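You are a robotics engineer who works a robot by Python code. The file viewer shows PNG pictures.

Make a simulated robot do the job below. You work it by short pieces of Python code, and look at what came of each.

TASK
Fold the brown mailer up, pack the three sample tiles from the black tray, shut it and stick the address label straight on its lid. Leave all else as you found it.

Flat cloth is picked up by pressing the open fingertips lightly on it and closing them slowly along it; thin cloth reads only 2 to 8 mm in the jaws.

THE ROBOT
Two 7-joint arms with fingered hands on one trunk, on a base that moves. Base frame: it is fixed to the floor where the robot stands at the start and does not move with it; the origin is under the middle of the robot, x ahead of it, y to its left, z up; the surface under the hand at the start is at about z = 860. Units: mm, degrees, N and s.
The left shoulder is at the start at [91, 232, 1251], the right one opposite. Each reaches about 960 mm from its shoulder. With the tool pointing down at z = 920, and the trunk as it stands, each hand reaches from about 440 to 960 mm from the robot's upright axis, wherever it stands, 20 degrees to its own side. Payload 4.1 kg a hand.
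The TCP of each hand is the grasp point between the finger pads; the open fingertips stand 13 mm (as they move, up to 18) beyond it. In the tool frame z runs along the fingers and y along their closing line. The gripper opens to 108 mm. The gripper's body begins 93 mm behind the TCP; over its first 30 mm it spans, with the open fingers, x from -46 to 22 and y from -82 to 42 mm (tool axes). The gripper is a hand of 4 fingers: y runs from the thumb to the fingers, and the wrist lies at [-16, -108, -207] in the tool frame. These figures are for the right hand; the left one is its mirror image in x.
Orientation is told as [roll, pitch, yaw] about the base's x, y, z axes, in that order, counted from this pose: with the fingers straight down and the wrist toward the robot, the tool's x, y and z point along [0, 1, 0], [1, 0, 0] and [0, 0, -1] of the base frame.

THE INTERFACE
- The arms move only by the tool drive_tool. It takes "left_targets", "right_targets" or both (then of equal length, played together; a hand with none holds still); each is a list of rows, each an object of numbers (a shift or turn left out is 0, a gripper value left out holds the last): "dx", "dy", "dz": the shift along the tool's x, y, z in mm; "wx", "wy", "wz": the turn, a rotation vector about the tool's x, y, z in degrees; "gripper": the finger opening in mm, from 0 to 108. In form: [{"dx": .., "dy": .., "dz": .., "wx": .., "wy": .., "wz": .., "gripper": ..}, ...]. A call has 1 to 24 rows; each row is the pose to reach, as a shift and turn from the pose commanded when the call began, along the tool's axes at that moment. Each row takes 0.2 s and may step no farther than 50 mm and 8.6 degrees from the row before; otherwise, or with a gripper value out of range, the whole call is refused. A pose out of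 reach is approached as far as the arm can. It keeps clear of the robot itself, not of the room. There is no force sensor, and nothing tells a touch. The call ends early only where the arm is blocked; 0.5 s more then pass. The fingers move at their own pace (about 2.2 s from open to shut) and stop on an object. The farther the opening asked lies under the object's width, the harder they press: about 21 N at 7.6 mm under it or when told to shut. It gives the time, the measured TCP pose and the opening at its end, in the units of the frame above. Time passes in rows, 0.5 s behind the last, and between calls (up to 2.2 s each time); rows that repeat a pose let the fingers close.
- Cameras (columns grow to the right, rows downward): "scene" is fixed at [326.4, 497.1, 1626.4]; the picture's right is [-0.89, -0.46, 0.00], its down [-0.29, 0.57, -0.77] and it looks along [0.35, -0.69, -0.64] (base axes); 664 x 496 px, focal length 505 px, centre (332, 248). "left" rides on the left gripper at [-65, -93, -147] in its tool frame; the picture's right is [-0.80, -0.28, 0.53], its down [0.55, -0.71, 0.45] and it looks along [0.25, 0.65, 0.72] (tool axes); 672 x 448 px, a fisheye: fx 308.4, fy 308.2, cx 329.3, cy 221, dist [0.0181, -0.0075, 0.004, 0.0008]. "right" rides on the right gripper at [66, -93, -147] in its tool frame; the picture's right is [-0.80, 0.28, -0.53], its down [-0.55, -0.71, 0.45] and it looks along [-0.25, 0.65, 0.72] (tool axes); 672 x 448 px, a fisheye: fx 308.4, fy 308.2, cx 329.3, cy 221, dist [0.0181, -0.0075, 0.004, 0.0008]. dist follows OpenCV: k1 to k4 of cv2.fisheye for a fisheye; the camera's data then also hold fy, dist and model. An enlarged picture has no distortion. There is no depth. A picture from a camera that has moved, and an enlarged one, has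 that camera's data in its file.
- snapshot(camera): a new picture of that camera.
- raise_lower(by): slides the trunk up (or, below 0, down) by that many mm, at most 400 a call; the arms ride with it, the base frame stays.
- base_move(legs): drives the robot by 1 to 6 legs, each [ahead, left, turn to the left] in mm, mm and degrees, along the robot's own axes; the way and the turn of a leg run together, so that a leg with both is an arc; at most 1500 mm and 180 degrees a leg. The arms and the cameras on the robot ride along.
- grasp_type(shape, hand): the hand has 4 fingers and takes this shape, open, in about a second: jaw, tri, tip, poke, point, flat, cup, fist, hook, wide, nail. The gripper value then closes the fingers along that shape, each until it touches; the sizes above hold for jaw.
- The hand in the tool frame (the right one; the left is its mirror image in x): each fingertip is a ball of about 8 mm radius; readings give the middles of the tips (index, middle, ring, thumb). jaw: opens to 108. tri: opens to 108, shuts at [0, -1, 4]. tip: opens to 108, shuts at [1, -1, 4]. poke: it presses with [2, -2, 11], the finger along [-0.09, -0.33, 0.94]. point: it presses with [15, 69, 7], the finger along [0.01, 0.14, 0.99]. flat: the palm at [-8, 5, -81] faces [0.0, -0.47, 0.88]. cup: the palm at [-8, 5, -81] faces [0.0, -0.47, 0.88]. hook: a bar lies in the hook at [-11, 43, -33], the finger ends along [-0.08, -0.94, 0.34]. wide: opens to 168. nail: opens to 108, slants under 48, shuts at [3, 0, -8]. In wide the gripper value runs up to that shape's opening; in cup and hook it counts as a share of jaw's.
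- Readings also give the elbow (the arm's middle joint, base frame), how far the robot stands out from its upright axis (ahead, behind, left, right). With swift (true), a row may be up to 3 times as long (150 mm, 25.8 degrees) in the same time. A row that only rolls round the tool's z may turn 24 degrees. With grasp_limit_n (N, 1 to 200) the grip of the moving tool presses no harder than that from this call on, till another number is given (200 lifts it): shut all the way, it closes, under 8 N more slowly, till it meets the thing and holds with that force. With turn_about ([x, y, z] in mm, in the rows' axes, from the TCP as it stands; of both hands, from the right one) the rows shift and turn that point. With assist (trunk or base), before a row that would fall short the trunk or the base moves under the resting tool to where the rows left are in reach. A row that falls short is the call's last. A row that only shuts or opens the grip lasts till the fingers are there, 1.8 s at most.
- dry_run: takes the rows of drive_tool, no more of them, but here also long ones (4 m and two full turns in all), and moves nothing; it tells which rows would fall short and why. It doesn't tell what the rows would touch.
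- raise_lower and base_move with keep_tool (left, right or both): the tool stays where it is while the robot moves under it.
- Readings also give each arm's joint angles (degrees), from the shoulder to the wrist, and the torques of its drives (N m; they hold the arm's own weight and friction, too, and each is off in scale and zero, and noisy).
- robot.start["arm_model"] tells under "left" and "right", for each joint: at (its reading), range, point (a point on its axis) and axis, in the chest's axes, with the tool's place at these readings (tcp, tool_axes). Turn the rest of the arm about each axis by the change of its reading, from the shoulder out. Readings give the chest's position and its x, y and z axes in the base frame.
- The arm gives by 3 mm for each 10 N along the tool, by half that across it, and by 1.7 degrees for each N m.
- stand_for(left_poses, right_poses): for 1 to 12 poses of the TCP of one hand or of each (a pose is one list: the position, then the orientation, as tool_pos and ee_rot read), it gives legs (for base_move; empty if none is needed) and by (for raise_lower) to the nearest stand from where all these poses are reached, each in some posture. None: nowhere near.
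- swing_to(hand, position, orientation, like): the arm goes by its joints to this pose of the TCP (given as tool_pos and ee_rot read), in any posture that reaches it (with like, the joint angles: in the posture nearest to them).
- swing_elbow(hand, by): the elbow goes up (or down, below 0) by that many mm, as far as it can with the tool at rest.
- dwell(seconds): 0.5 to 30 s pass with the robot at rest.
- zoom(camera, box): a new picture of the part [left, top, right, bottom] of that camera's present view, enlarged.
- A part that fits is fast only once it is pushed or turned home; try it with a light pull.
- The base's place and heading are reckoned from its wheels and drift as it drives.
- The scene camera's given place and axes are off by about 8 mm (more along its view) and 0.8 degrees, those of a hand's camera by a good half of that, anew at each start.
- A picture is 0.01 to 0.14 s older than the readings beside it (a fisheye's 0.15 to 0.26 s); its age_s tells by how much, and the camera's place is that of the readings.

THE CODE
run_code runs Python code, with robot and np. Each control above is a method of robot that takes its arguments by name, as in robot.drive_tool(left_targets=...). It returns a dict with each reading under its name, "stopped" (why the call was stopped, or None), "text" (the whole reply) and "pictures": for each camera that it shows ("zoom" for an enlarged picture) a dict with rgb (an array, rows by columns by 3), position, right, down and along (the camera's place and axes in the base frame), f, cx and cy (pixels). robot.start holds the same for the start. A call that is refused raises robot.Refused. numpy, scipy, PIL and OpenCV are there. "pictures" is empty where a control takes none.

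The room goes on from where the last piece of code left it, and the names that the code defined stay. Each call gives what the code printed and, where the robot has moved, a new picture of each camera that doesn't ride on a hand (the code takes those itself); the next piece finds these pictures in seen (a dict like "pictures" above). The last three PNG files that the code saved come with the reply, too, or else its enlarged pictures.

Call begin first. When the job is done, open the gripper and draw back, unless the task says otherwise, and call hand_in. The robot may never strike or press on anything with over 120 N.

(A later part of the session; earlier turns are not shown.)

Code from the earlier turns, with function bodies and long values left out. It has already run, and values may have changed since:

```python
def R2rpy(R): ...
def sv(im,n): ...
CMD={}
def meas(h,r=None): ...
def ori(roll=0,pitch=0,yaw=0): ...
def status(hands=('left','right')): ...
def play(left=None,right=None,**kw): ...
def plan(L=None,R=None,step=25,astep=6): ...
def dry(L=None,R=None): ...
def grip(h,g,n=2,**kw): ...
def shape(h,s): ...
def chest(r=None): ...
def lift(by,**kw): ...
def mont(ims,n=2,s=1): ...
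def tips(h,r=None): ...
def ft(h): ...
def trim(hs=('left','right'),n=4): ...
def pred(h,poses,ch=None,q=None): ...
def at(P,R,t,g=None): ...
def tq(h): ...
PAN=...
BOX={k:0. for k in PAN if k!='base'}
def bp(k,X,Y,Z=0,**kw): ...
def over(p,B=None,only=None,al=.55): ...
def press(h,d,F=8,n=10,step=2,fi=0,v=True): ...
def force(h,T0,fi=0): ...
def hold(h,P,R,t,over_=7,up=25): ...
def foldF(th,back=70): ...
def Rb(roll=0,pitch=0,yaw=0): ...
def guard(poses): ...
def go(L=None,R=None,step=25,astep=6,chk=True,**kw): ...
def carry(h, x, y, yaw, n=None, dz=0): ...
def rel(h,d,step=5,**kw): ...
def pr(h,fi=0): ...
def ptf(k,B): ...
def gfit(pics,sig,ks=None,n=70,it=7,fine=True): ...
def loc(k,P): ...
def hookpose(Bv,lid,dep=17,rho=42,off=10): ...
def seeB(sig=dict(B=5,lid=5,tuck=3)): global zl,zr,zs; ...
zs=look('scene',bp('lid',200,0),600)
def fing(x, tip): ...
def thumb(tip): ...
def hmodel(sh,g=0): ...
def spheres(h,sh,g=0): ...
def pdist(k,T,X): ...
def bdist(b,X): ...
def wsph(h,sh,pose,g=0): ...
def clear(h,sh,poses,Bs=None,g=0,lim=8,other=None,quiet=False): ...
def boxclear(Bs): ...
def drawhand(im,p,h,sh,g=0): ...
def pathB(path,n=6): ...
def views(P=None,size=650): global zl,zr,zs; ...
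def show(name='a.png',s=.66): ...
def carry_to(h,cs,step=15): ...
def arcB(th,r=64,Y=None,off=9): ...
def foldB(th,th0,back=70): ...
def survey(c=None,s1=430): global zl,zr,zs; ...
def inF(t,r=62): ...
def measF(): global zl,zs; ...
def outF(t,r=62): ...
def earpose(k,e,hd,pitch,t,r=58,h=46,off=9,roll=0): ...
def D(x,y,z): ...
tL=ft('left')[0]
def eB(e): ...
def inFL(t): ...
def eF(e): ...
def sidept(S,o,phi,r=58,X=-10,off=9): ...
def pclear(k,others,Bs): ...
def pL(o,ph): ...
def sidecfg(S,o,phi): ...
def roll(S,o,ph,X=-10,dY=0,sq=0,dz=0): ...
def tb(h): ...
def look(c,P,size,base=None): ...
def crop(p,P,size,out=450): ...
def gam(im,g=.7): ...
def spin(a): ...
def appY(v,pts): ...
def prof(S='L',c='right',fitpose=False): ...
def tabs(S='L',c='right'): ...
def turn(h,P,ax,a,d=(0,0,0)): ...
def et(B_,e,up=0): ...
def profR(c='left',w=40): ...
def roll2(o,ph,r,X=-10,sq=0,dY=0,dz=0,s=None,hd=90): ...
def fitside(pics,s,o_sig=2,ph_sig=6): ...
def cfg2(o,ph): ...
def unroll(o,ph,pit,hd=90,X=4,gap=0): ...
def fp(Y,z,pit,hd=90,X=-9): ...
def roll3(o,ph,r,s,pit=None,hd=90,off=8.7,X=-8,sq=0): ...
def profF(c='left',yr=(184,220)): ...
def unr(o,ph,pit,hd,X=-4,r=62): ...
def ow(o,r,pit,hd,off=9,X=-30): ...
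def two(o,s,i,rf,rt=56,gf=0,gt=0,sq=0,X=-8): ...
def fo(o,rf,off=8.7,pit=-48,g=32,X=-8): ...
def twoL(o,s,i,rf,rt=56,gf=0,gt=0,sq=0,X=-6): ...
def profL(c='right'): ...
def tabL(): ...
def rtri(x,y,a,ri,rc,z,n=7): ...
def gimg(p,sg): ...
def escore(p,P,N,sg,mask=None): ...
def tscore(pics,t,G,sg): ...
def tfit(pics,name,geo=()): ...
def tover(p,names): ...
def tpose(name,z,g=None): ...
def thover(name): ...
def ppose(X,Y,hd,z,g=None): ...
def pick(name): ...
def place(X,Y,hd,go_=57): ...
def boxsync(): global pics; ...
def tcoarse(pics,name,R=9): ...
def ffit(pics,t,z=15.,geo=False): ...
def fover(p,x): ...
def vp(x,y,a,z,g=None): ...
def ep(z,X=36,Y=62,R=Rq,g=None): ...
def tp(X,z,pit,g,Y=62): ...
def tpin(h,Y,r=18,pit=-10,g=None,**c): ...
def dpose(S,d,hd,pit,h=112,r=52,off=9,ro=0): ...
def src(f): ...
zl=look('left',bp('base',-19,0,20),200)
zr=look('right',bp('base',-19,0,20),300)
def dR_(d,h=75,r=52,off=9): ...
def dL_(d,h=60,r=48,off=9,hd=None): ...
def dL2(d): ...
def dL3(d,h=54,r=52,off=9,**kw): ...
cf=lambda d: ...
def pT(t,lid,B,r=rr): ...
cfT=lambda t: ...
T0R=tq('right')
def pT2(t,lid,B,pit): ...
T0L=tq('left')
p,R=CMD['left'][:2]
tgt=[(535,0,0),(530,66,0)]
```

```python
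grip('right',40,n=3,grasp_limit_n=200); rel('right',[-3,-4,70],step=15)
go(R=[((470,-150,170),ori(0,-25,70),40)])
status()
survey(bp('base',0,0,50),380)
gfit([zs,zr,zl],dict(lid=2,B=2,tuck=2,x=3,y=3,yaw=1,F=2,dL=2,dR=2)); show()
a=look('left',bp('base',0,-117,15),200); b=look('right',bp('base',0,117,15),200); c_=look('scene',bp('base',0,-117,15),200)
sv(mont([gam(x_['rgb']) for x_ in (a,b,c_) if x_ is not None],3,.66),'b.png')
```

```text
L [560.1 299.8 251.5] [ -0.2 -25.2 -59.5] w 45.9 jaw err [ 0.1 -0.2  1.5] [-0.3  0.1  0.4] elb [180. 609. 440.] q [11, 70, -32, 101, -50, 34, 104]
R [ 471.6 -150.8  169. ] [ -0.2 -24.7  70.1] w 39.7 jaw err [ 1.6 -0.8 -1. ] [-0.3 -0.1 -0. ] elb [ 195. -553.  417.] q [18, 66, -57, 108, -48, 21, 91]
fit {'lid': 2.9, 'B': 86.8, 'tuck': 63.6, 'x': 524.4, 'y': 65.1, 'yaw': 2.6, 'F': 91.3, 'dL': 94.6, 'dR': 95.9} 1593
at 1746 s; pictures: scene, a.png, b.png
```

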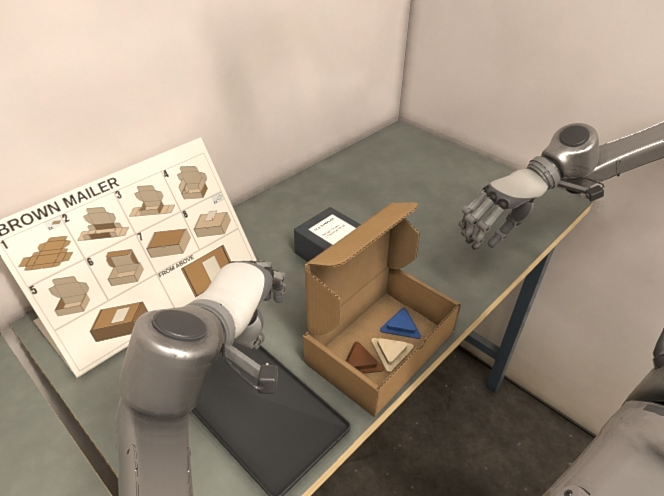

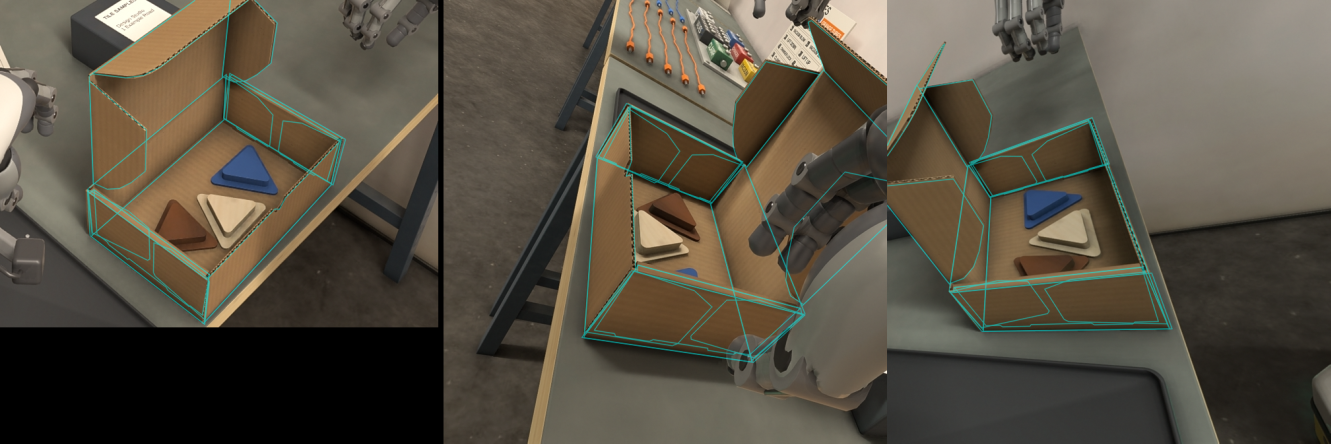

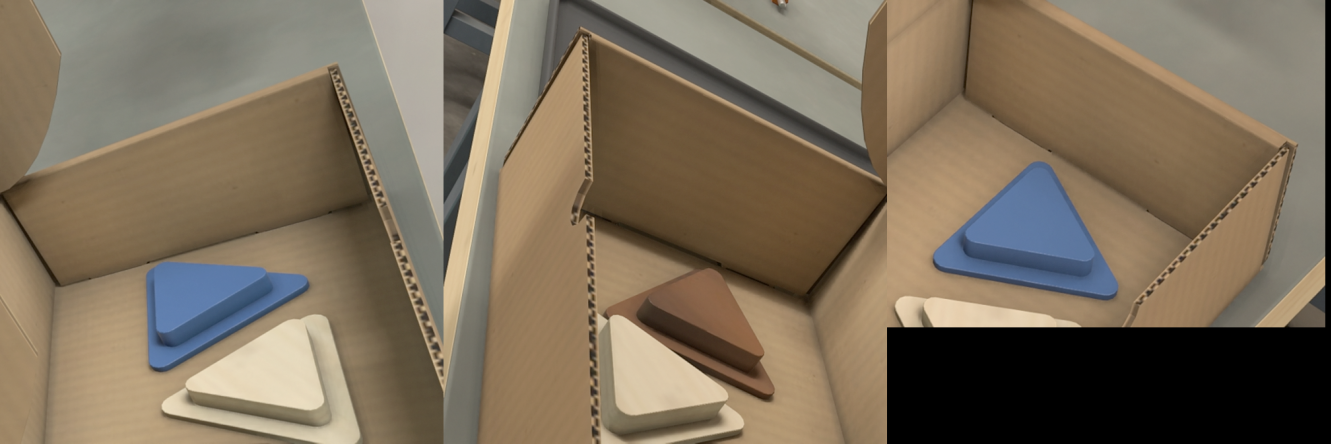

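```python
YC=8
PBK=at(bp('B',81.3+28,YC+8,-10.5),Rb(-12,-12,-90),tL)
print(R2rpy(PBK[1]).round()); 
for ro in (-12,12):
    P_=at(bp('B',81.3+28,YC+8,-10.5),Rb(ro,-12,-90),tL); print(ro); pred('left',[P_]); clear('left','point',[P_]*2,[{},dict(B=81)],lim=12)
tT=(-3.5,-31,3)
def thp(l,t,B=85,r=42,pit=-39,hd=8,g=50,off=9.5): return at(bp('tuck',319.5+r,YC,-off,lid=l,tuck=t,B=B),Rb(0,pit,hd),tT,g)
seqC=[(3,63),(8,75),(14,85),(25,90),(40,94),(55,99),(62,102),(68,102),(73,100)]
PC=[thp(l,t) for l,t in seqC]
pred('right',PC); Bs=[dict(lid=l,tuck=t,B=85) for l,t in seqC]
clear('right','jaw',PC,Bs,g=50,lim=10)
for b_ in Bs: print(b_,loc('base',bp('tuck',392,0,0,**b_)).round(1))
print('F top',loc('base',bp('F',-81.3-80,0,0)).round(1),PAN['F'])
sv(over(zs),'a.png')
```

```text
[-12. -12. -87.]
-12
l [629. 152.  11.] [-12. -12. -87.] e 0.0 q [53, 30, -100, 36, -15, 59, 69] m 34 elb [415. 375. 375.] wr [681. 302. 183.]
l point B/i3 -2@1; B/i2 -1@1; B/i1 1@1; lid/i1 2@1; lid/i2 2@1; B/t3 5@1; B/t2 6@1; B/t1 6@1; lid/t1 7@1; lid/palm 7@1; dL/t1 7@1; eBL/t1 9@1; lid/t2 10@1; dL/palm 12@1; dL/t2 12@1; eBL/t2 12@1
12
l [629. 153.  17.] [ 12. -12. -87.] e 0.0 q [48, 44, -94, 69, -12, 23, 49] m 53 elb [377. 465. 394.] wr [595. 301. 196.]
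l point lid/palm -18@1; dL/palm -17@1; B/t1 -13@0; dL/t1 -11@0; lid/t1 -11@0; B/i2 -10@0; B/t2 -10@0; B/i1 -10@0; lid/m1 -10@1; B/i3 -9@1; B/t3 -9@1; lid/i1 -8@0; eBL/t1 -8@1; sL/t1 -7@0; iL/t1 -6@0; oL/t1 -4@0; lid/i2 -3@0; lid/t2 -0@0; eBL/t2 -0@1; B/m1 2@1; iL/t2 2@0; dL/t2 3@0; oL/t2 5@0; B/m3 7@1; sL/t2 7@0; B/m2 8@1; lid/m3 9@1; lid/r1 10@1; lid/m2 11@1
r [607.  83. 289.] [  0. -39.  11.] e 0.0 q [21, 6, -55, 109, -39, -67, 57] m 29 elb [ 249. -226.  225.] wr [399.  28. 382.]
r [586.  82. 279.] [  0. -39.  11.] e 0.0 q [18, 6, -56, 111, -42, -67, 57] m 29 elb [ 226. -226.  216.] wr [378.  27. 371.]
r [566.  82. 265.] [  0. -39.  11.] e 0.0 q [14, 6, -57, 111, -46, -65, 57] m 29 elb [ 202. -228.  208.] wr [358.  26. 358.]
r [536.  80. 246.] [  0. -39.  11.] e 0.0 q [9, 6, -59, 112, -50, -63, 58] m 29 elb [ 165. -230.  200.] wr [328.  25. 338.]
r [503.  79. 213.] [  0. -39.  11.] e 0.0 q [2, 7, -61, 110, -57, -59, 62] m 30 elb [ 122. -238.  194.] wr [295.  23. 305.]
r [481.  78. 173.] [  0. -39.  11.] e 0.0 q [-2, 9, -62, 106, -64, -55, 70] m 32 elb [  94. -248.  194.] wr [273.  23. 265.]
r [475.  77. 152.] [  0. -39.  11.] e 0.0 q [-2, 10, -62, 103, -67, -53, 74] m 33 elb [  89. -253.  194.] wr [268.  22. 245.]
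r [471.  77. 135.] [  0. -39.  11.] e 0.0 q [-3, 10, -63, 101, -69, -53, 78] m 33 elb [  87. -258.  195.] wr [263.  22. 228.]
r [467.  77. 122.] [  0. -39.  11.] e 0.0 q [-3, 11, -63, 99, -71, -52, 81] m 34 elb [  86. -261.  195.] wr [259.  22. 214.]
r jaw tuck/t3 0@0; lid/i3 1@8; lid/m3 2@8; lid/r3 5@8; tuck/t2 5@0; tuck/i3 9@5
{'lid': 3, 'tuck': 63, 'B': 85} [ 30.3  -0.  273. ]
{'lid': 8, 'tuck': 75, 'B': 85} [  8.9  -0.  252.8]
{'lid': 14, 'tuck': 85, 'B': 85} [ -9.2   0.  230.9]
{'lid': 25, 'tuck': 90, 'B': 85} [-34.6  -0.  203.5]
{'lid': 40, 'tuck': 94, 'B': 85} [-59.9   0.  163.4]
{'lid': 55, 'tuck': 99, 'B': 85} [-71.6   0.  118.7]
{'lid': 62, 'tuck': 102, 'B': 85} [-71.9   0.   97.5]
{'lid': 68, 'tuck': 102, 'B': 85} [-73.    0.   80.6]
{'lid': 73, 'tuck': 100, 'B': 85} [-75.1   0.   67. ]
F top [-79.4  -0.   80. ] ('base', (-81.3, 0), (-1, 0), [(-81.3, 124.3), (-160, 124.3), (-160, 10), (-150, 0), (-150, 0), (-160, -10), (-160, -124.3), (-81.3, -124.3)])
at 1746 s; pictures: a.png
```

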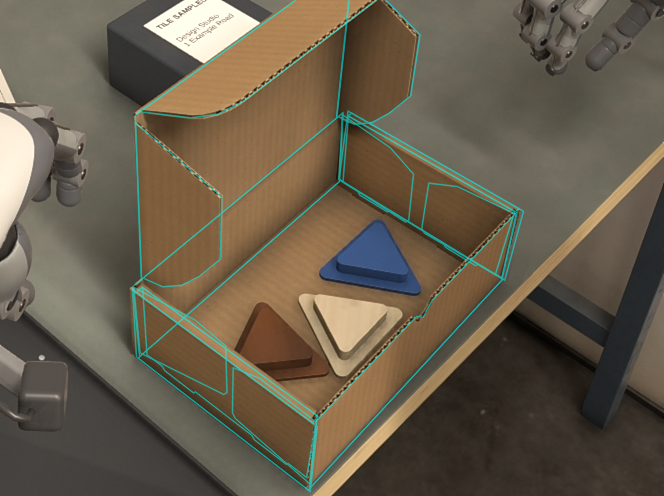

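```python
shape('left','point')
PBK=at(bp('B',81.3+28,YC+12,-11),Rb(-16,-12,-90),tL)
pathL=[(PBK[0]+[0,150,130],ori(-10,-15,-80)),(PBK[0]+[10,100,50],PBK[1]),(PBK[0]+[8,10,5],PBK[1]),(PBK[0]+[5,0,0],PBK[1])]
P=plan(L=pathL); clear('left','point',P['left'],lim=12); pred('left',pathL)
print(dry(L=pathL)['text'][:200])
p0=PC[0]
pathR=[((480,-90,290),ori(0,-35,35),50),((570,40,335),p0[1],50),(p0[0]+[0,0,25],p0[1],50)]
P=plan(R=pathR); clear('right','jaw',P['right'],g=50,lim=14)
print(dry(R=pathR+PC+[(PC[-1][0]+[-15,0,-45],PC[-1][1])])['text'][:600])
sv(over(zs),'a.png')
```

```text
l point B/i3 7@15; B/i2 11@15
l [629. 306. 140.] [-10. -15. -80.] e 0.0 q [49, 57, -82, 59, -25, 61, 77] m 54 elb [358. 527. 455.] wr [652. 469. 306.]
l [639. 256.  60.] [-16. -12. -87.] e 0.0 q [54, 36, -100, 29, -15, 75, 69] m 27 elb [415. 410. 399.] wr [704. 405. 228.]
l [637. 166.  15.] [-16. -12. -87.] e 0.0 q [56, 24, -117, 24, 3, 69, 66] m 22 elb [424. 342. 373.] wr [702. 315. 183.]
l [634. 156.  10.] [-16. -12. -87.] e 0.0 q [55, 24, -117, 24, 2, 68, 67] m 22 elb [423. 338. 370.] wr [699. 305. 178.]
every row is in reach
left fingertips at the last pose, as now bent (base frame): [[621.0, -91.0, 890.0], [681.0, -17.0, 922.0], [698.0, -18.0, 922.0], [641.0, -55.0, 907.0]]
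r jaw clear
every row is in reach
right fingertips at the last pose, as now bent (base frame): [[481.0, -47.0, 949.0], [479.0, -66.0, 950.0], [475.0, -83.0, 953.0], [435.0, -54.0, 915.0]]
at 1748 s; pictures: scene, a.png
```

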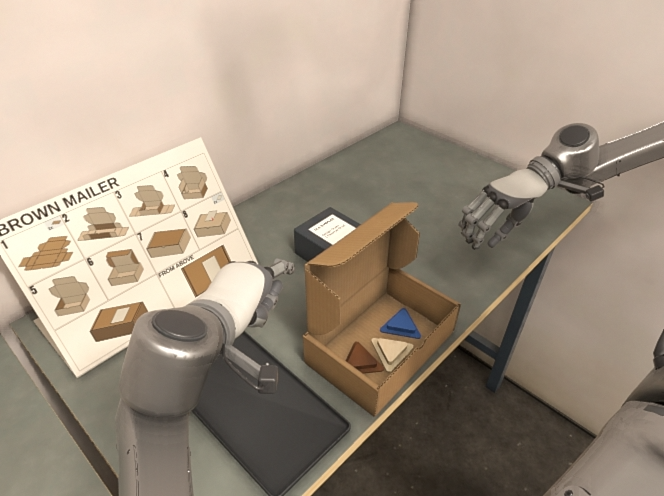

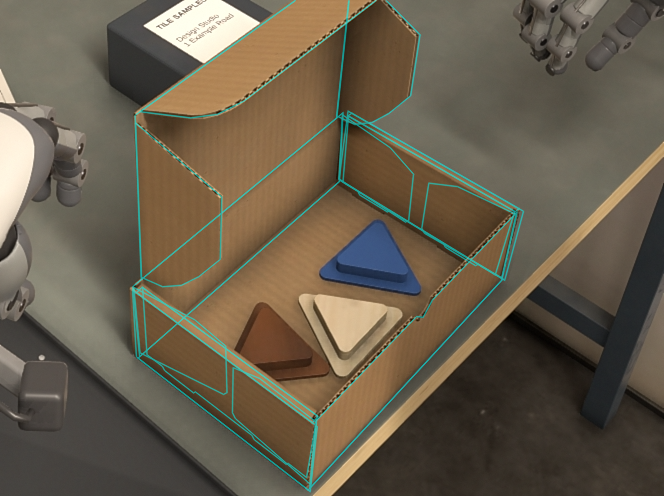

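```python
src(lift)
go(L=[CMD['left'][0]+[0,0,30]],R=[CMD['right'][0]+[0,0,40]])
lift(-45); status(); print(chest()[0] if isinstance(chest(),tuple) else chest())
print(dry(R=pathR+PC+[(PC[-1][0]+[-15,0,-45],PC[-1][1])])['text'][:100])
go(L=pathL,step=20); trim('left'); status(('left',)); print(loc('B',tips('left')[0]).round(1))
go(R=pathR); trim('right'); status(('right',)); print([loc('tuck',t).round(1) for t in tips('right')])
survey(bp('base',30,0,120),460)
gfit([zs,zr,zl],dict(lid=2,B=2,tuck=2,x=2,y=2,yaw=1)); show()
```

```text
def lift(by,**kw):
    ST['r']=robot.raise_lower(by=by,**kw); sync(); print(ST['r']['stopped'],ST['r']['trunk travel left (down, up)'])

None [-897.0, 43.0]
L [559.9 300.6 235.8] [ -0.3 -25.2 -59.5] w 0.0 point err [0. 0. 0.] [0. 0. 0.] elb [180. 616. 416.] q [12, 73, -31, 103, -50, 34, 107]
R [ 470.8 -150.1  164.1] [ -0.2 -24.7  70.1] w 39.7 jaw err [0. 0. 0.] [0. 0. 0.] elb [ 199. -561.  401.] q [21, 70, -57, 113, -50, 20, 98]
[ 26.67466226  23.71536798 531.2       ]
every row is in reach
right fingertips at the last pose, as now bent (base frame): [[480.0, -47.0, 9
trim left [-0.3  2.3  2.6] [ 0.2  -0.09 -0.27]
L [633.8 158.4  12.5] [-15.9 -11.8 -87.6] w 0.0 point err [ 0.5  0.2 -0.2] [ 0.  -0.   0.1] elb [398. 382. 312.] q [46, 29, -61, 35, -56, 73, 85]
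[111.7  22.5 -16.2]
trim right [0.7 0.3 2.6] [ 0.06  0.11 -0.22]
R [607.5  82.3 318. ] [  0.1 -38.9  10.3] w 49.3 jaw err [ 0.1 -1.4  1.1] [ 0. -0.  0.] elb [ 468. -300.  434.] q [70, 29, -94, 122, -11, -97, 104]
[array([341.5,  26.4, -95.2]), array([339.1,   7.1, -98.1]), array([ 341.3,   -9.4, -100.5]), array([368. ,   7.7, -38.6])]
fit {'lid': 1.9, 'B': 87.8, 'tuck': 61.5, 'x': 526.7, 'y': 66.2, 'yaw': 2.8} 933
at 1764 s; pictures: scene, a.png
```

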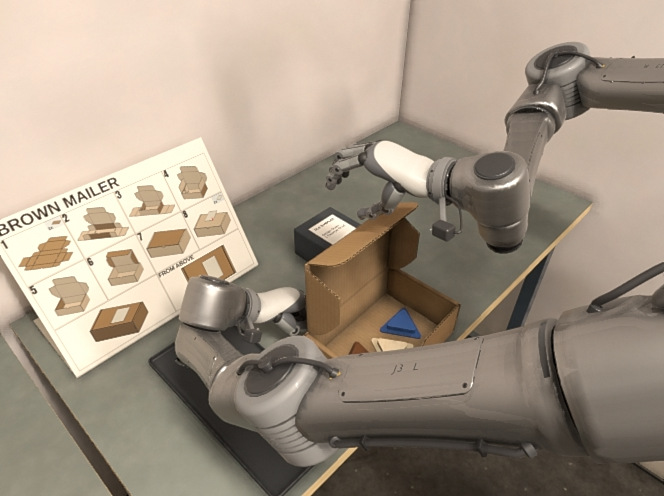

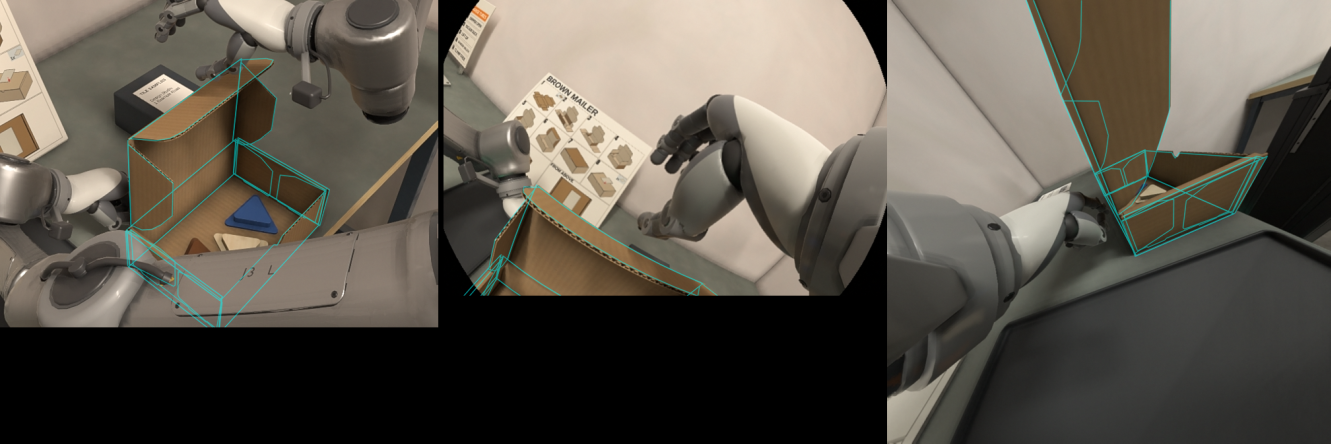

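```python
print(loc('B',tips('left')[0]).round(1)); rel('left',[-4,0,0]); print(loc('B',tips('left')[0]).round(1))
T0L=tq('left')
go(R=[thp(2,61,87.5,off=13)],step=8); T0R=tq('right')
for l,t in [(4,68),(8,76),(14,84),(24,88),(38,92)]:
    go(R=[thp(l,t,87)],step=7); print(l,t,force('right',T0R,3).round(1),(meas('right')[0]-CMD['right'][0]).round(1),ft('right')[3],'L',force('left',T0L).round(1))
BOX.update(lid=38,tuck=88,B=87)
survey(bp('base',0,0,120),420)
gfit([zs,zr,zl],dict(lid=4,B=2,tuck=6,x=2,y=2,yaw=1)); show()
print([loc('tuck',t).round(1) for t in tips('right')], loc('B',tips('left')[0]).round(1))
```

```text
[111.7  22.1 -15.5]
[113.2  20.2 -11. ]
4 68 [2.1 0.1 1. ] [ 1.4 -0.1  1.8] [ -2.6 -32.5   2.9] L [-0.7  1.1 -0.4]
8 76 [ 2.8 -0.1  1.9] [-0.1 -1.4  1. ] [ -2.7 -30.9   3.5] L [-0.4  0.4 -0.4]
14 84 [2.8 1.1 5. ] [ 0.4 -1.6  1.7] [ -3.  -32.5   3.2] L [-1.7  0.1  1.2]
24 88 [4.3 0.2 5.5] [ 0.8 -1.4  3.6] [ -3.  -33.7   3.2] L [-0.5  0.9  0.6]
38 92 [6.7 1.  4.6] [-1.8 -1.9  1.4] [ -4.  -32.9   3.2] L [ 0.  -0.6  1.4]
fit {'lid': 39.4, 'B': 89.8, 'tuck': 85.5, 'x': 528.4, 'y': 64.8, 'yaw': 2.1} 1041
[array([288.6,  27.3, -13.3]), array([284.7,   8. , -12.3]), array([283.4,  -8.5, -15.2]), array([351. ,   6.5,  -8.9])] [112.7  24.2 -10.4]
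at 1773 s; pictures: scene, a.png
```

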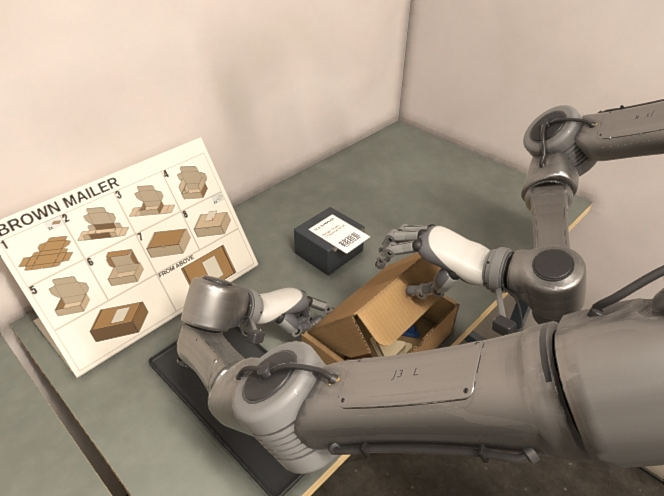

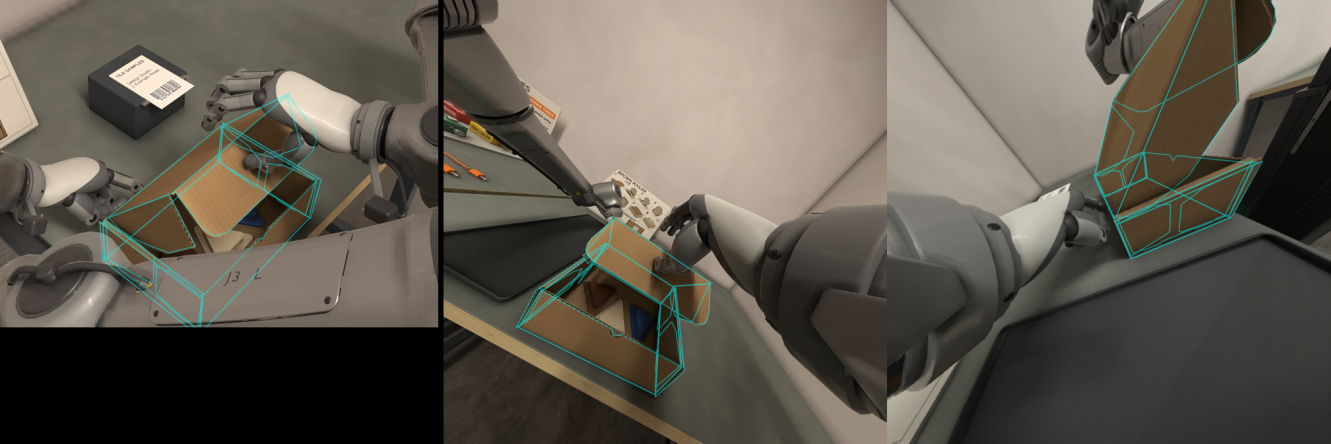

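```python
cur=CMD['right']; 
for l,t,pit in [(45,94,-42),(51,99,-45),(56,103,-47)]:
    go(R=[thp(l,t,88,r=31,pit=pit,off=6.5)],step=5); print(l,t,force('right',T0R,3).round(1),(meas('right')[0]-CMD['right'][0]).round(1),ft('right')[3],'L',force('left',T0L).round(1))
BOX.update(lid=56,tuck=98,B=88)
survey(bp('base',-20,0,110),380)
gfit([zs,zr,zl],dict(lid=4,B=2,tuck=6,x=2,y=2,yaw=1,F=1.5)); show()
print([loc('tuck',t).round(1) for t in tips('right')], loc('B',tips('left')[0]).round(1))
print('tip',loc('base',bp('tuck',392,0,0)).round(1),'Ftop',loc('base',bp('F',-160,20,0)).round(1))
```

```text
45 94 [7.4 0.3 5.5] [-2.2 -0.3  1.5] [ -3.1 -33.    2.9] L [1.1 0.1 0.4]
51 99 [10.8  1.   3.7] [-1.6 -1.4  2.2] [ -3.5 -32.5   3. ] L [3.7 0.3 0.1]
56 103 [12.   0.9  3. ] [-1.9 -1.6  0.9] [ -2.8 -33.5   3. ] L [ 3.1  0.  -0.9]
fit {'lid': 55.3, 'B': 90.1, 'tuck': 103.2, 'x': 531.1, 'y': 62.0, 'yaw': 2.0, 'F': 90.0} 899
[array([289.7,  28.1,  14.8]), array([287. ,   8.7,  17.3]), array([285. ,  -7.8,  15.3]), array([348.6,   9.7,  -9.5])] [112.   27.2  -7. ]
tip [-76.8   0.  101.6] Ftop [-81.3  20.   78.7]
at 1777 s; pictures: scene, a.png
```

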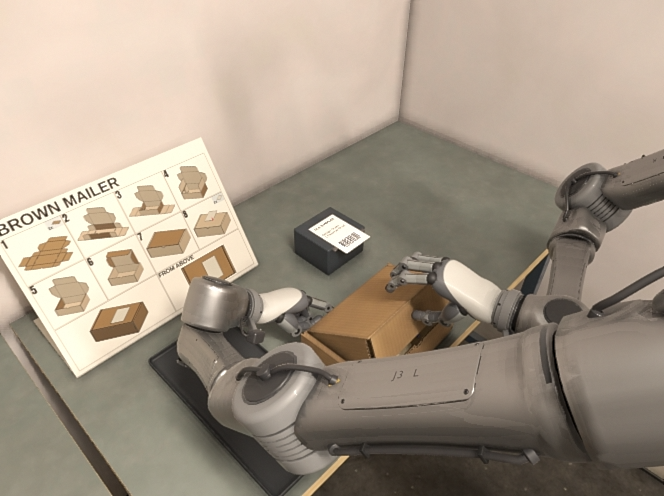

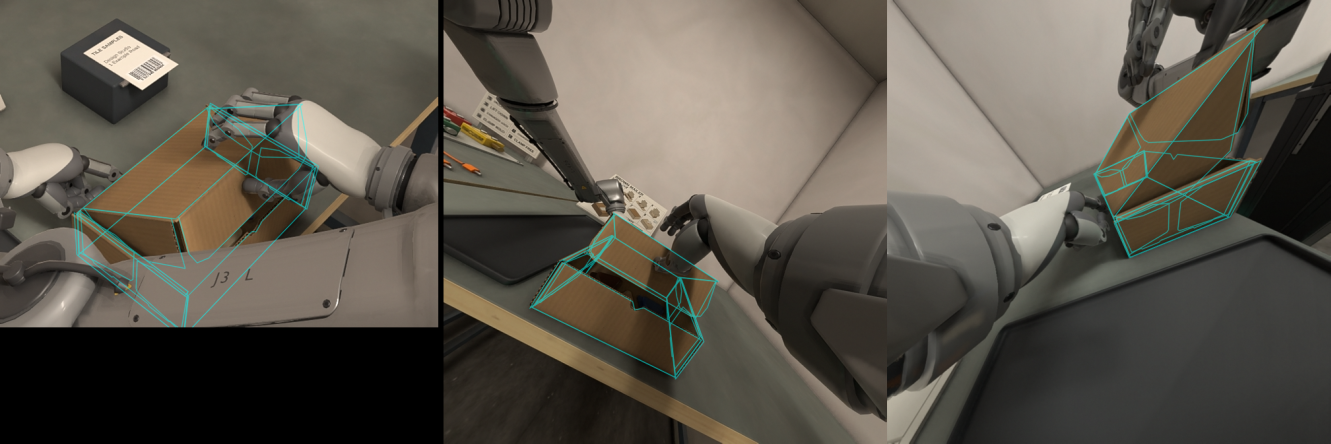

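```python
Pt0=CMD['right'][0]+CMD['right'][1]@np.array(tT); ref=bp('tuck',319.5+29,YC,-9.5)
def thq(l,t,B=90,pit=-47): return at(Pt0+bp('tuck',319.5+29,YC,-9.5,lid=l,tuck=t,B=B)-ref,Rb(0,pit,8),tT,50)
go(R=[thq(58,105,pit=-48),thq(60.5,106,pit=-49)],step=4); print(force('right',T0R,3).round(1),'L',force('left',T0L).round(1))
BOX.update(lid=60.5,tuck=105)
survey(bp('base',-60,0,90),280)
gfit([zs,zr,zl],dict(lid=2,B=1.5,tuck=3,x=1.5,y=1.5,yaw=.7,F=1.5)); show()
print('tip',loc('base',bp('tuck',392,0,0)).round(1),'Ftop',loc('base',bp('F',-160,20,0)).round(1))
a=look('left',bp('base',-78,100,85),90); b=look('right',bp('base',-78,20,85),230); c_=look('scene',bp('base',-78,0,85),200)
sv(mont([gam(x_['rgb']) for x_ in (a,b,c_) if x_ is not None],3,.66),'b.png')
```

```text
[11.9  1.   3.3] L [ 4.5  0.4 -0.3]
fit {'lid': 61.1, 'B': 88.9, 'tuck': 106.8, 'x': 530.7, 'y': 64.0, 'yaw': 1.9, 'F': 90.1} 690
tip [-72.1   0.   87.8] Ftop [-81.1  20.   78.7]
at 1779 s; pictures: scene, a.png, b.png
```

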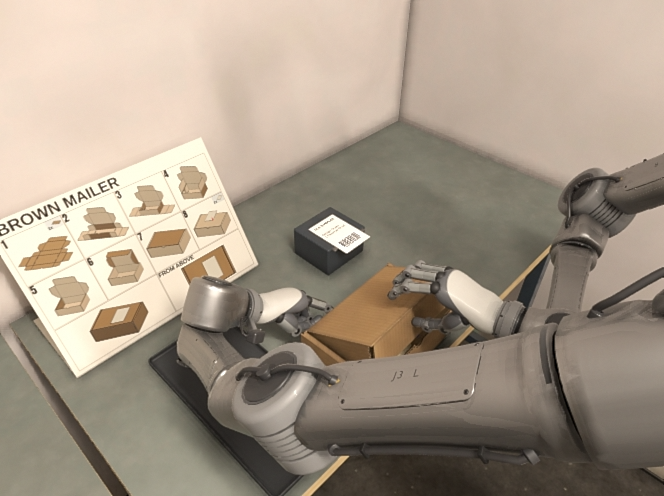

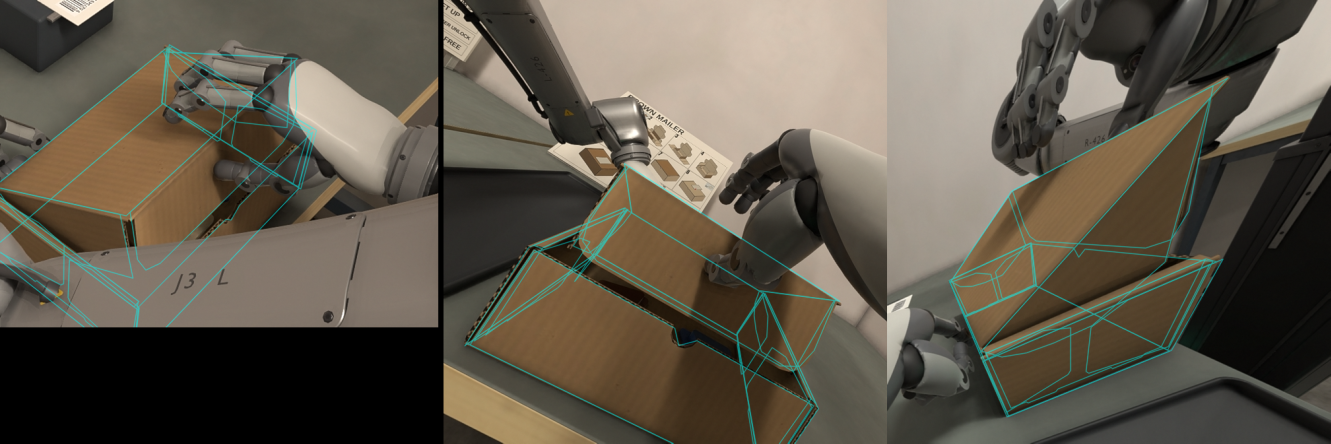

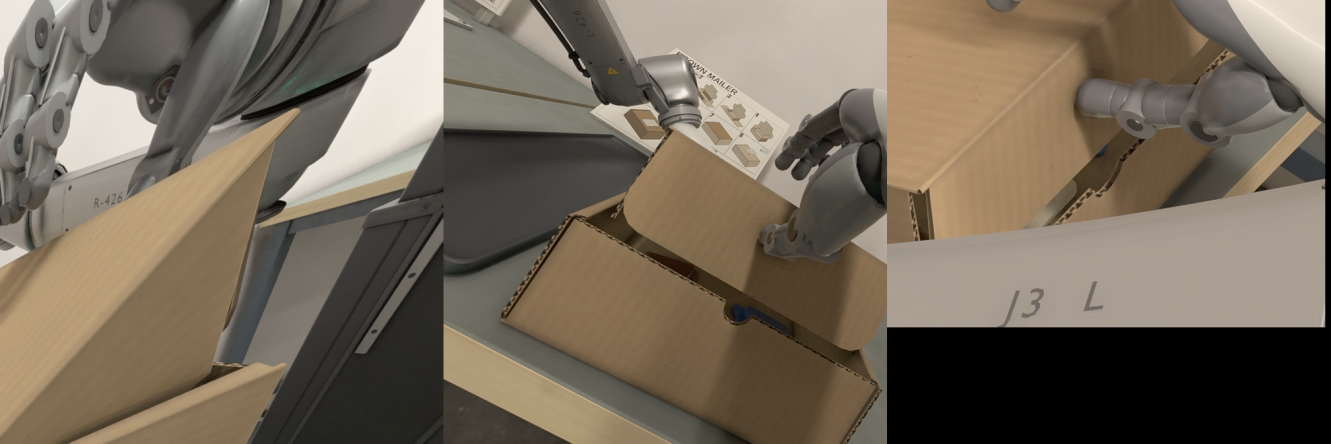

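```python
go(R=[thq(64,105,pit=-48),thq(68,103,pit=-46),thq(72,101,pit=-43)],step=4); print(force('right',T0R,3).round(1),'L',force('left',T0L).round(1))
BOX.update(lid=72,tuck=101)
survey(bp('base',-50,0,80),300)
gfit([zs,zr,zl],dict(lid=2,B=1.5,tuck=3,x=1.5,y=1.5,yaw=.7,F=2)); show()
print('tip',loc('base',bp('tuck',392,0,0)).round(1),'Ftop',loc('base',bp('F',-160,20,0)).round(1))
print([loc('lid',t).round(1) for t in tips('right')],loc('tuck',tips('right')[3]).round(1),loc('base',tips('right')[3]).round(1))
b=look('right',bp('base',-78,20,85),230); sv(gam(b['rgb']),'b.png')
```

```text
[14.2  1.7  0.5] L [ 2.   0.9 -0.2]
fit {'lid': 72.1, 'B': 89.4, 'tuck': 103.5, 'x': 530.7, 'y': 61.8, 'yaw': 1.7, 'F': 90.3} 750
tip [-75.7   0.   56.7] Ftop [-80.9  20.   78.7]
[array([292.7,  31.5, -22.6]), array([289.7,  12.2, -25.1]), array([291.4,  -4.3, -27.6]), array([322.3,  11.6,  33.2])] [351.2  11.6 -10.4] [-82.6  11.6  98.3]
at 1782 s; pictures: scene, a.png, b.png
```

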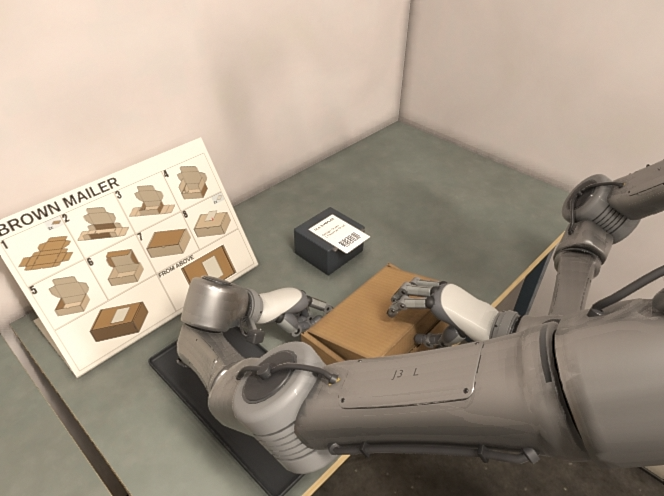

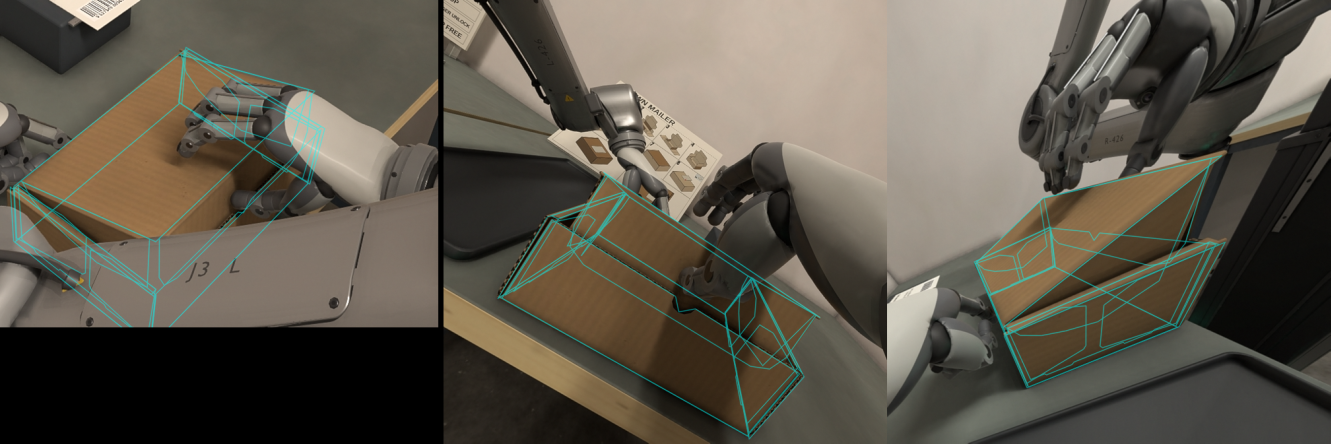

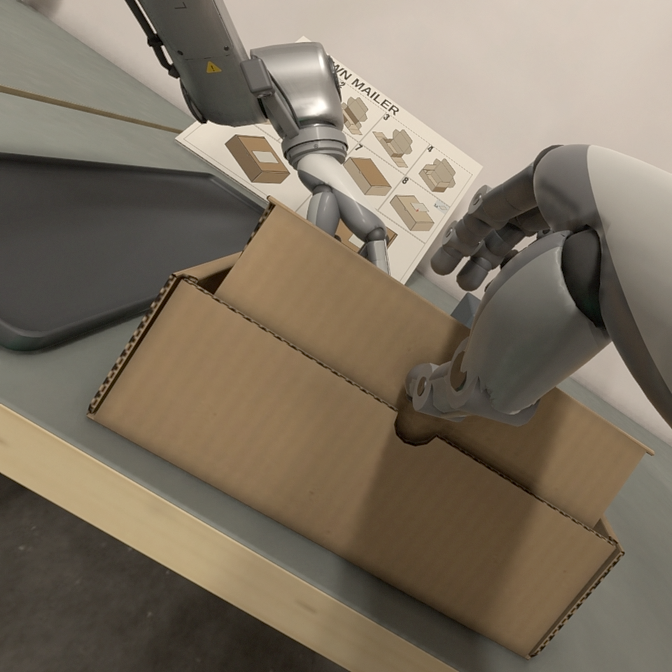

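```python
Yax=bp('base',0,1,0)-bp('base',0,0,0); Xax=bp('base',1,0,0)-bp('base',0,0,0)
Pth=CMD['right'][0]+CMD['right'][1]@np.array([-3,-33,3.])
go(R=[turn('right',Pth,Yax,21,d=-Xax*2)],astep=3)
print([loc('lid',t).round(1) for t in tips('right')],force('right',T0R,0).round(1))
# open the jaw while keeping the fingertips in place
p,R=CMD['right'][:2]
W_=[(p-R[:,1]*(g_-50)/2-np.array([0,0,1.])*(g_-50)/8,R,g_) for g_ in (55,55,60,60,65,65,70,70)]
play(right=W_)
print([loc('lid',t).round(1) for t in tips('right')],force('right',T0R,0).round(1))
survey(bp('base',-50,0,80),300)
gfit([zs,zr,zl],dict(lid=2,B=1.5,tuck=3,x=1.5,y=1.5,yaw=.7,F=3)); show()
print('tip',loc('base',bp('tuck',392,0,0)).round(1),'Ftop',loc('base',bp('F',-160,20,0)).round(1),loc('base',tips('right')[3]).round(1))
```

```text
[array([274.7,  31.1,  -8.1]), array([271.1,  11.8,  -9.5]), array([271.8,  -4.7, -12.4]), array([322.9,  12.4,  31.6])] [13.9  2.4 -1.4]
[array([272.1,  29.1,  -5.7]), array([269.4,  11.8,  -7.2]), array([269.3,  -6.6,  -9.2]), array([334.2,   7. ,  48.4])] [15.7  1.  -1.2]
fit {'lid': 70.8, 'B': 89.8, 'tuck': 101.5, 'x': 529.1, 'y': 63.8, 'yaw': 2.6, 'F': 90.9} 757
tip [-79.1  -0.   59.7] Ftop [-80.1  20.   78.7] [-97.2   6.7  87.7]
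at 1786 s; pictures: scene, a.png
```

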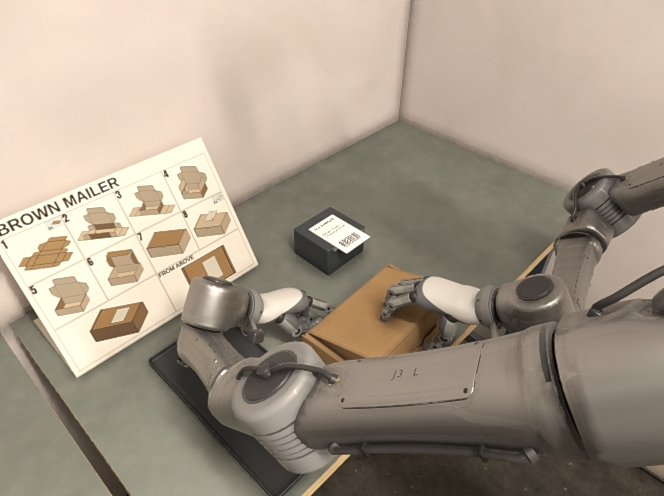

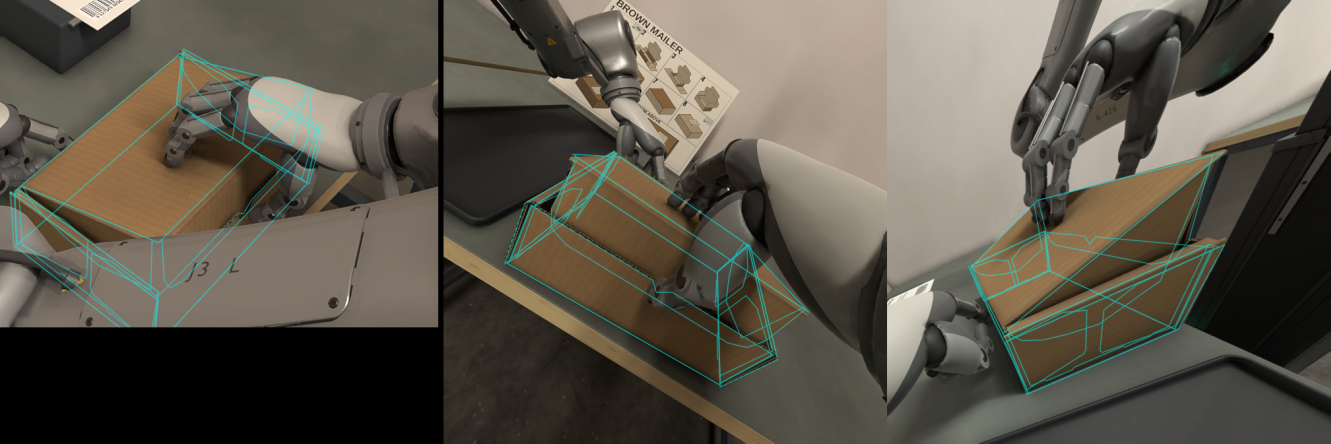

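```python
T0R=tq('right'); p0,R0h=CMD['right'][:2]
ref=bp('lid',271,12,-9)
for l in [75,79,83,86,89,91]:
    go(R=[(p0+bp('lid',271,12,-9,lid=l)-ref-Xax*(l-71)/20*2,R0h,70)],step=4); print(l,force('right',T0R,0).round(1),(meas('right')[0]-CMD['right'][0]).round(1),loc('base',tips('right')[0]).round(1))
BOX.update(lid=89,tuck=90)
survey(bp('base',-30,0,60),320)
gfit([zs,zr,zl],dict(lid=2,B=1.5,x=1.5,y=1.5,yaw=.7,F=3)); show()
b=look('right',bp('base',-78,20,70),230); sv(gam(b['rgb']),'b.png')
```

```text
75 [1.2 1.3 1.1] [ 1.3 -1.2 -0.2] [-23.2  28.6 113. ]
79 [1.9 1.5 1.1] [ 1.9 -1.5  1.1] [-26.9  28.3 106.3]
83 [2.4 0.8 1.3] [ 2.7 -1.4  0.3] [-28.3  28.4  97.9]
86 [2.  0.6 1.6] [ 0.5 -1.8  1.8] [-31.8  28.   93.7]
89 [1.4 0.8 1. ] [ 2.3 -0.2  2.5] [-31.   29.6  88.6]
91 [ 1.2 -0.   3. ] [ 0.9 -0.2  3.8] [-32.9  29.6  86. ]
fit {'lid': 90.6, 'B': 89.6, 'x': 528.9, 'y': 63.8, 'yaw': 2.6, 'F': 91.3} 1067
at 1791 s; pictures: scene, a.png, b.png
```

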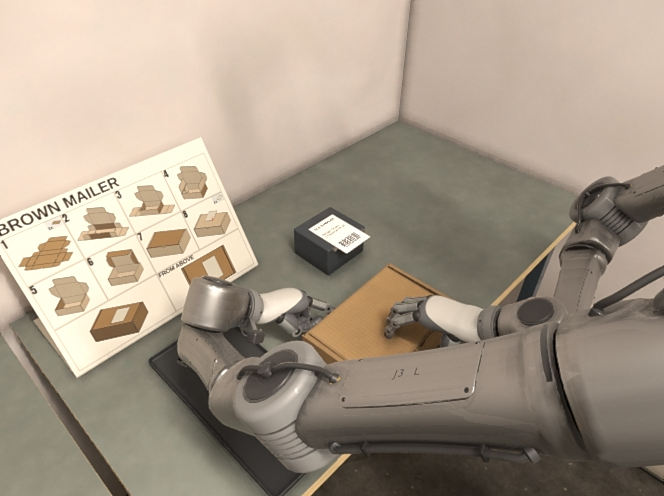

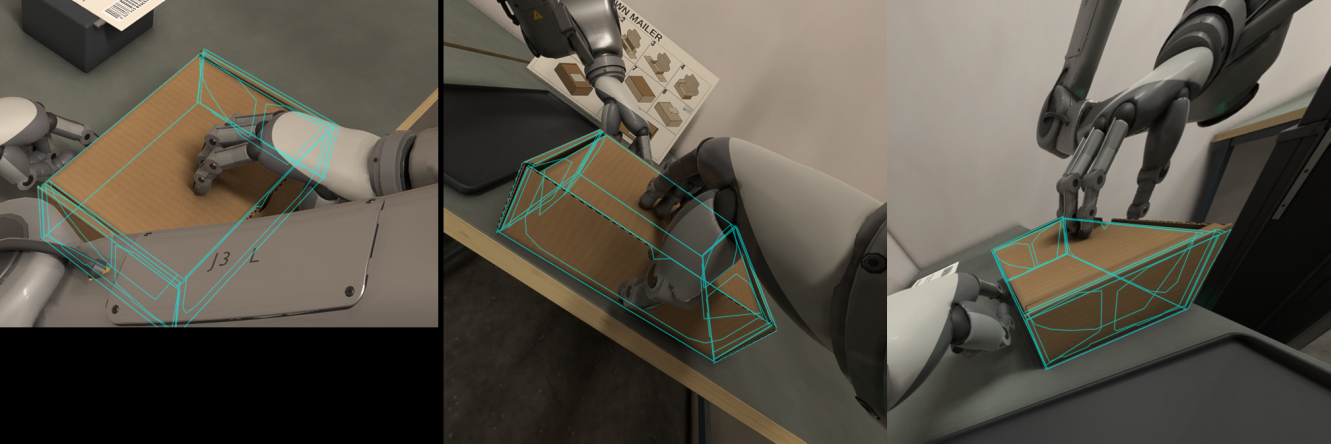

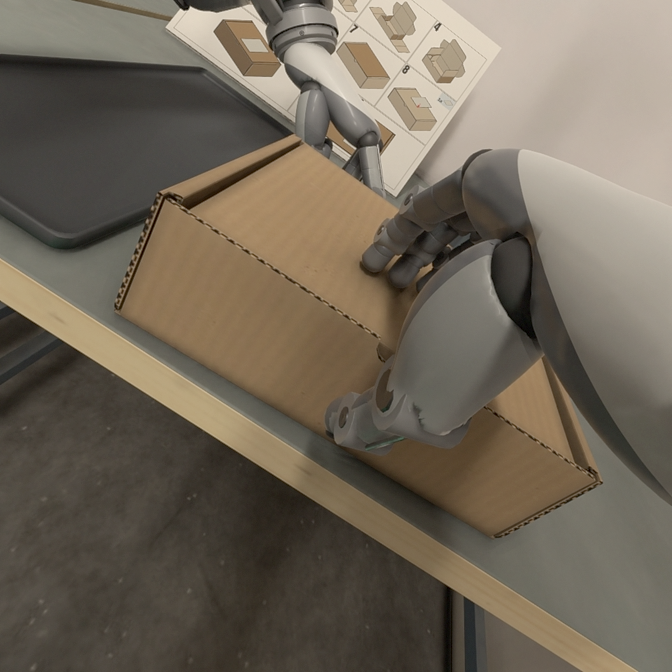

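```python
press('right',[0,0,-1],F=6,n=4,step=1.5)
robot.dwell(seconds=1)
rel('right',[0,0,14],step=2); rel('right',[-5,0,50],step=10)
rel('left',[8,5,2])
go(R=[((440,-60,190),ori(0,-35,35),70)])
robot.dwell(seconds=2)
BOX.update(lid=88)
survey(bp('base',-10,0,60),340)
gfit([zs,zr,zl],dict(lid=3,B=2,x=1.5,y=1.5,yaw=.7,F=2)); show()
sv(mont([gam(x_['rgb']) for x_ in (zs,zr,zl)],3,.66),'b.png')
```

```text
0 tip [494.3  92.2  86.8] [ 8.8 41.8  5.2] F [-0.9 -0.2  3.3] e [ 0.5 -0.   4.8]
1 tip [493.5  91.5  84.8] [ 8.8 41.8  5.2] F [-1.3  0.7  5.9] e [-0.3 -0.6  4.1]
2 tip [493.4  91.6  84.7] [ 8.8 41.8  5.2] F [-1.9  0.5  9.3] e [-0.3 -0.6  5.4]
fit {'lid': 90.0, 'B': 90.5, 'x': 528.9, 'y': 64.6, 'yaw': 2.6, 'F': 90.4} 1317
at 1802 s; pictures: scene, a.png, b.png
```

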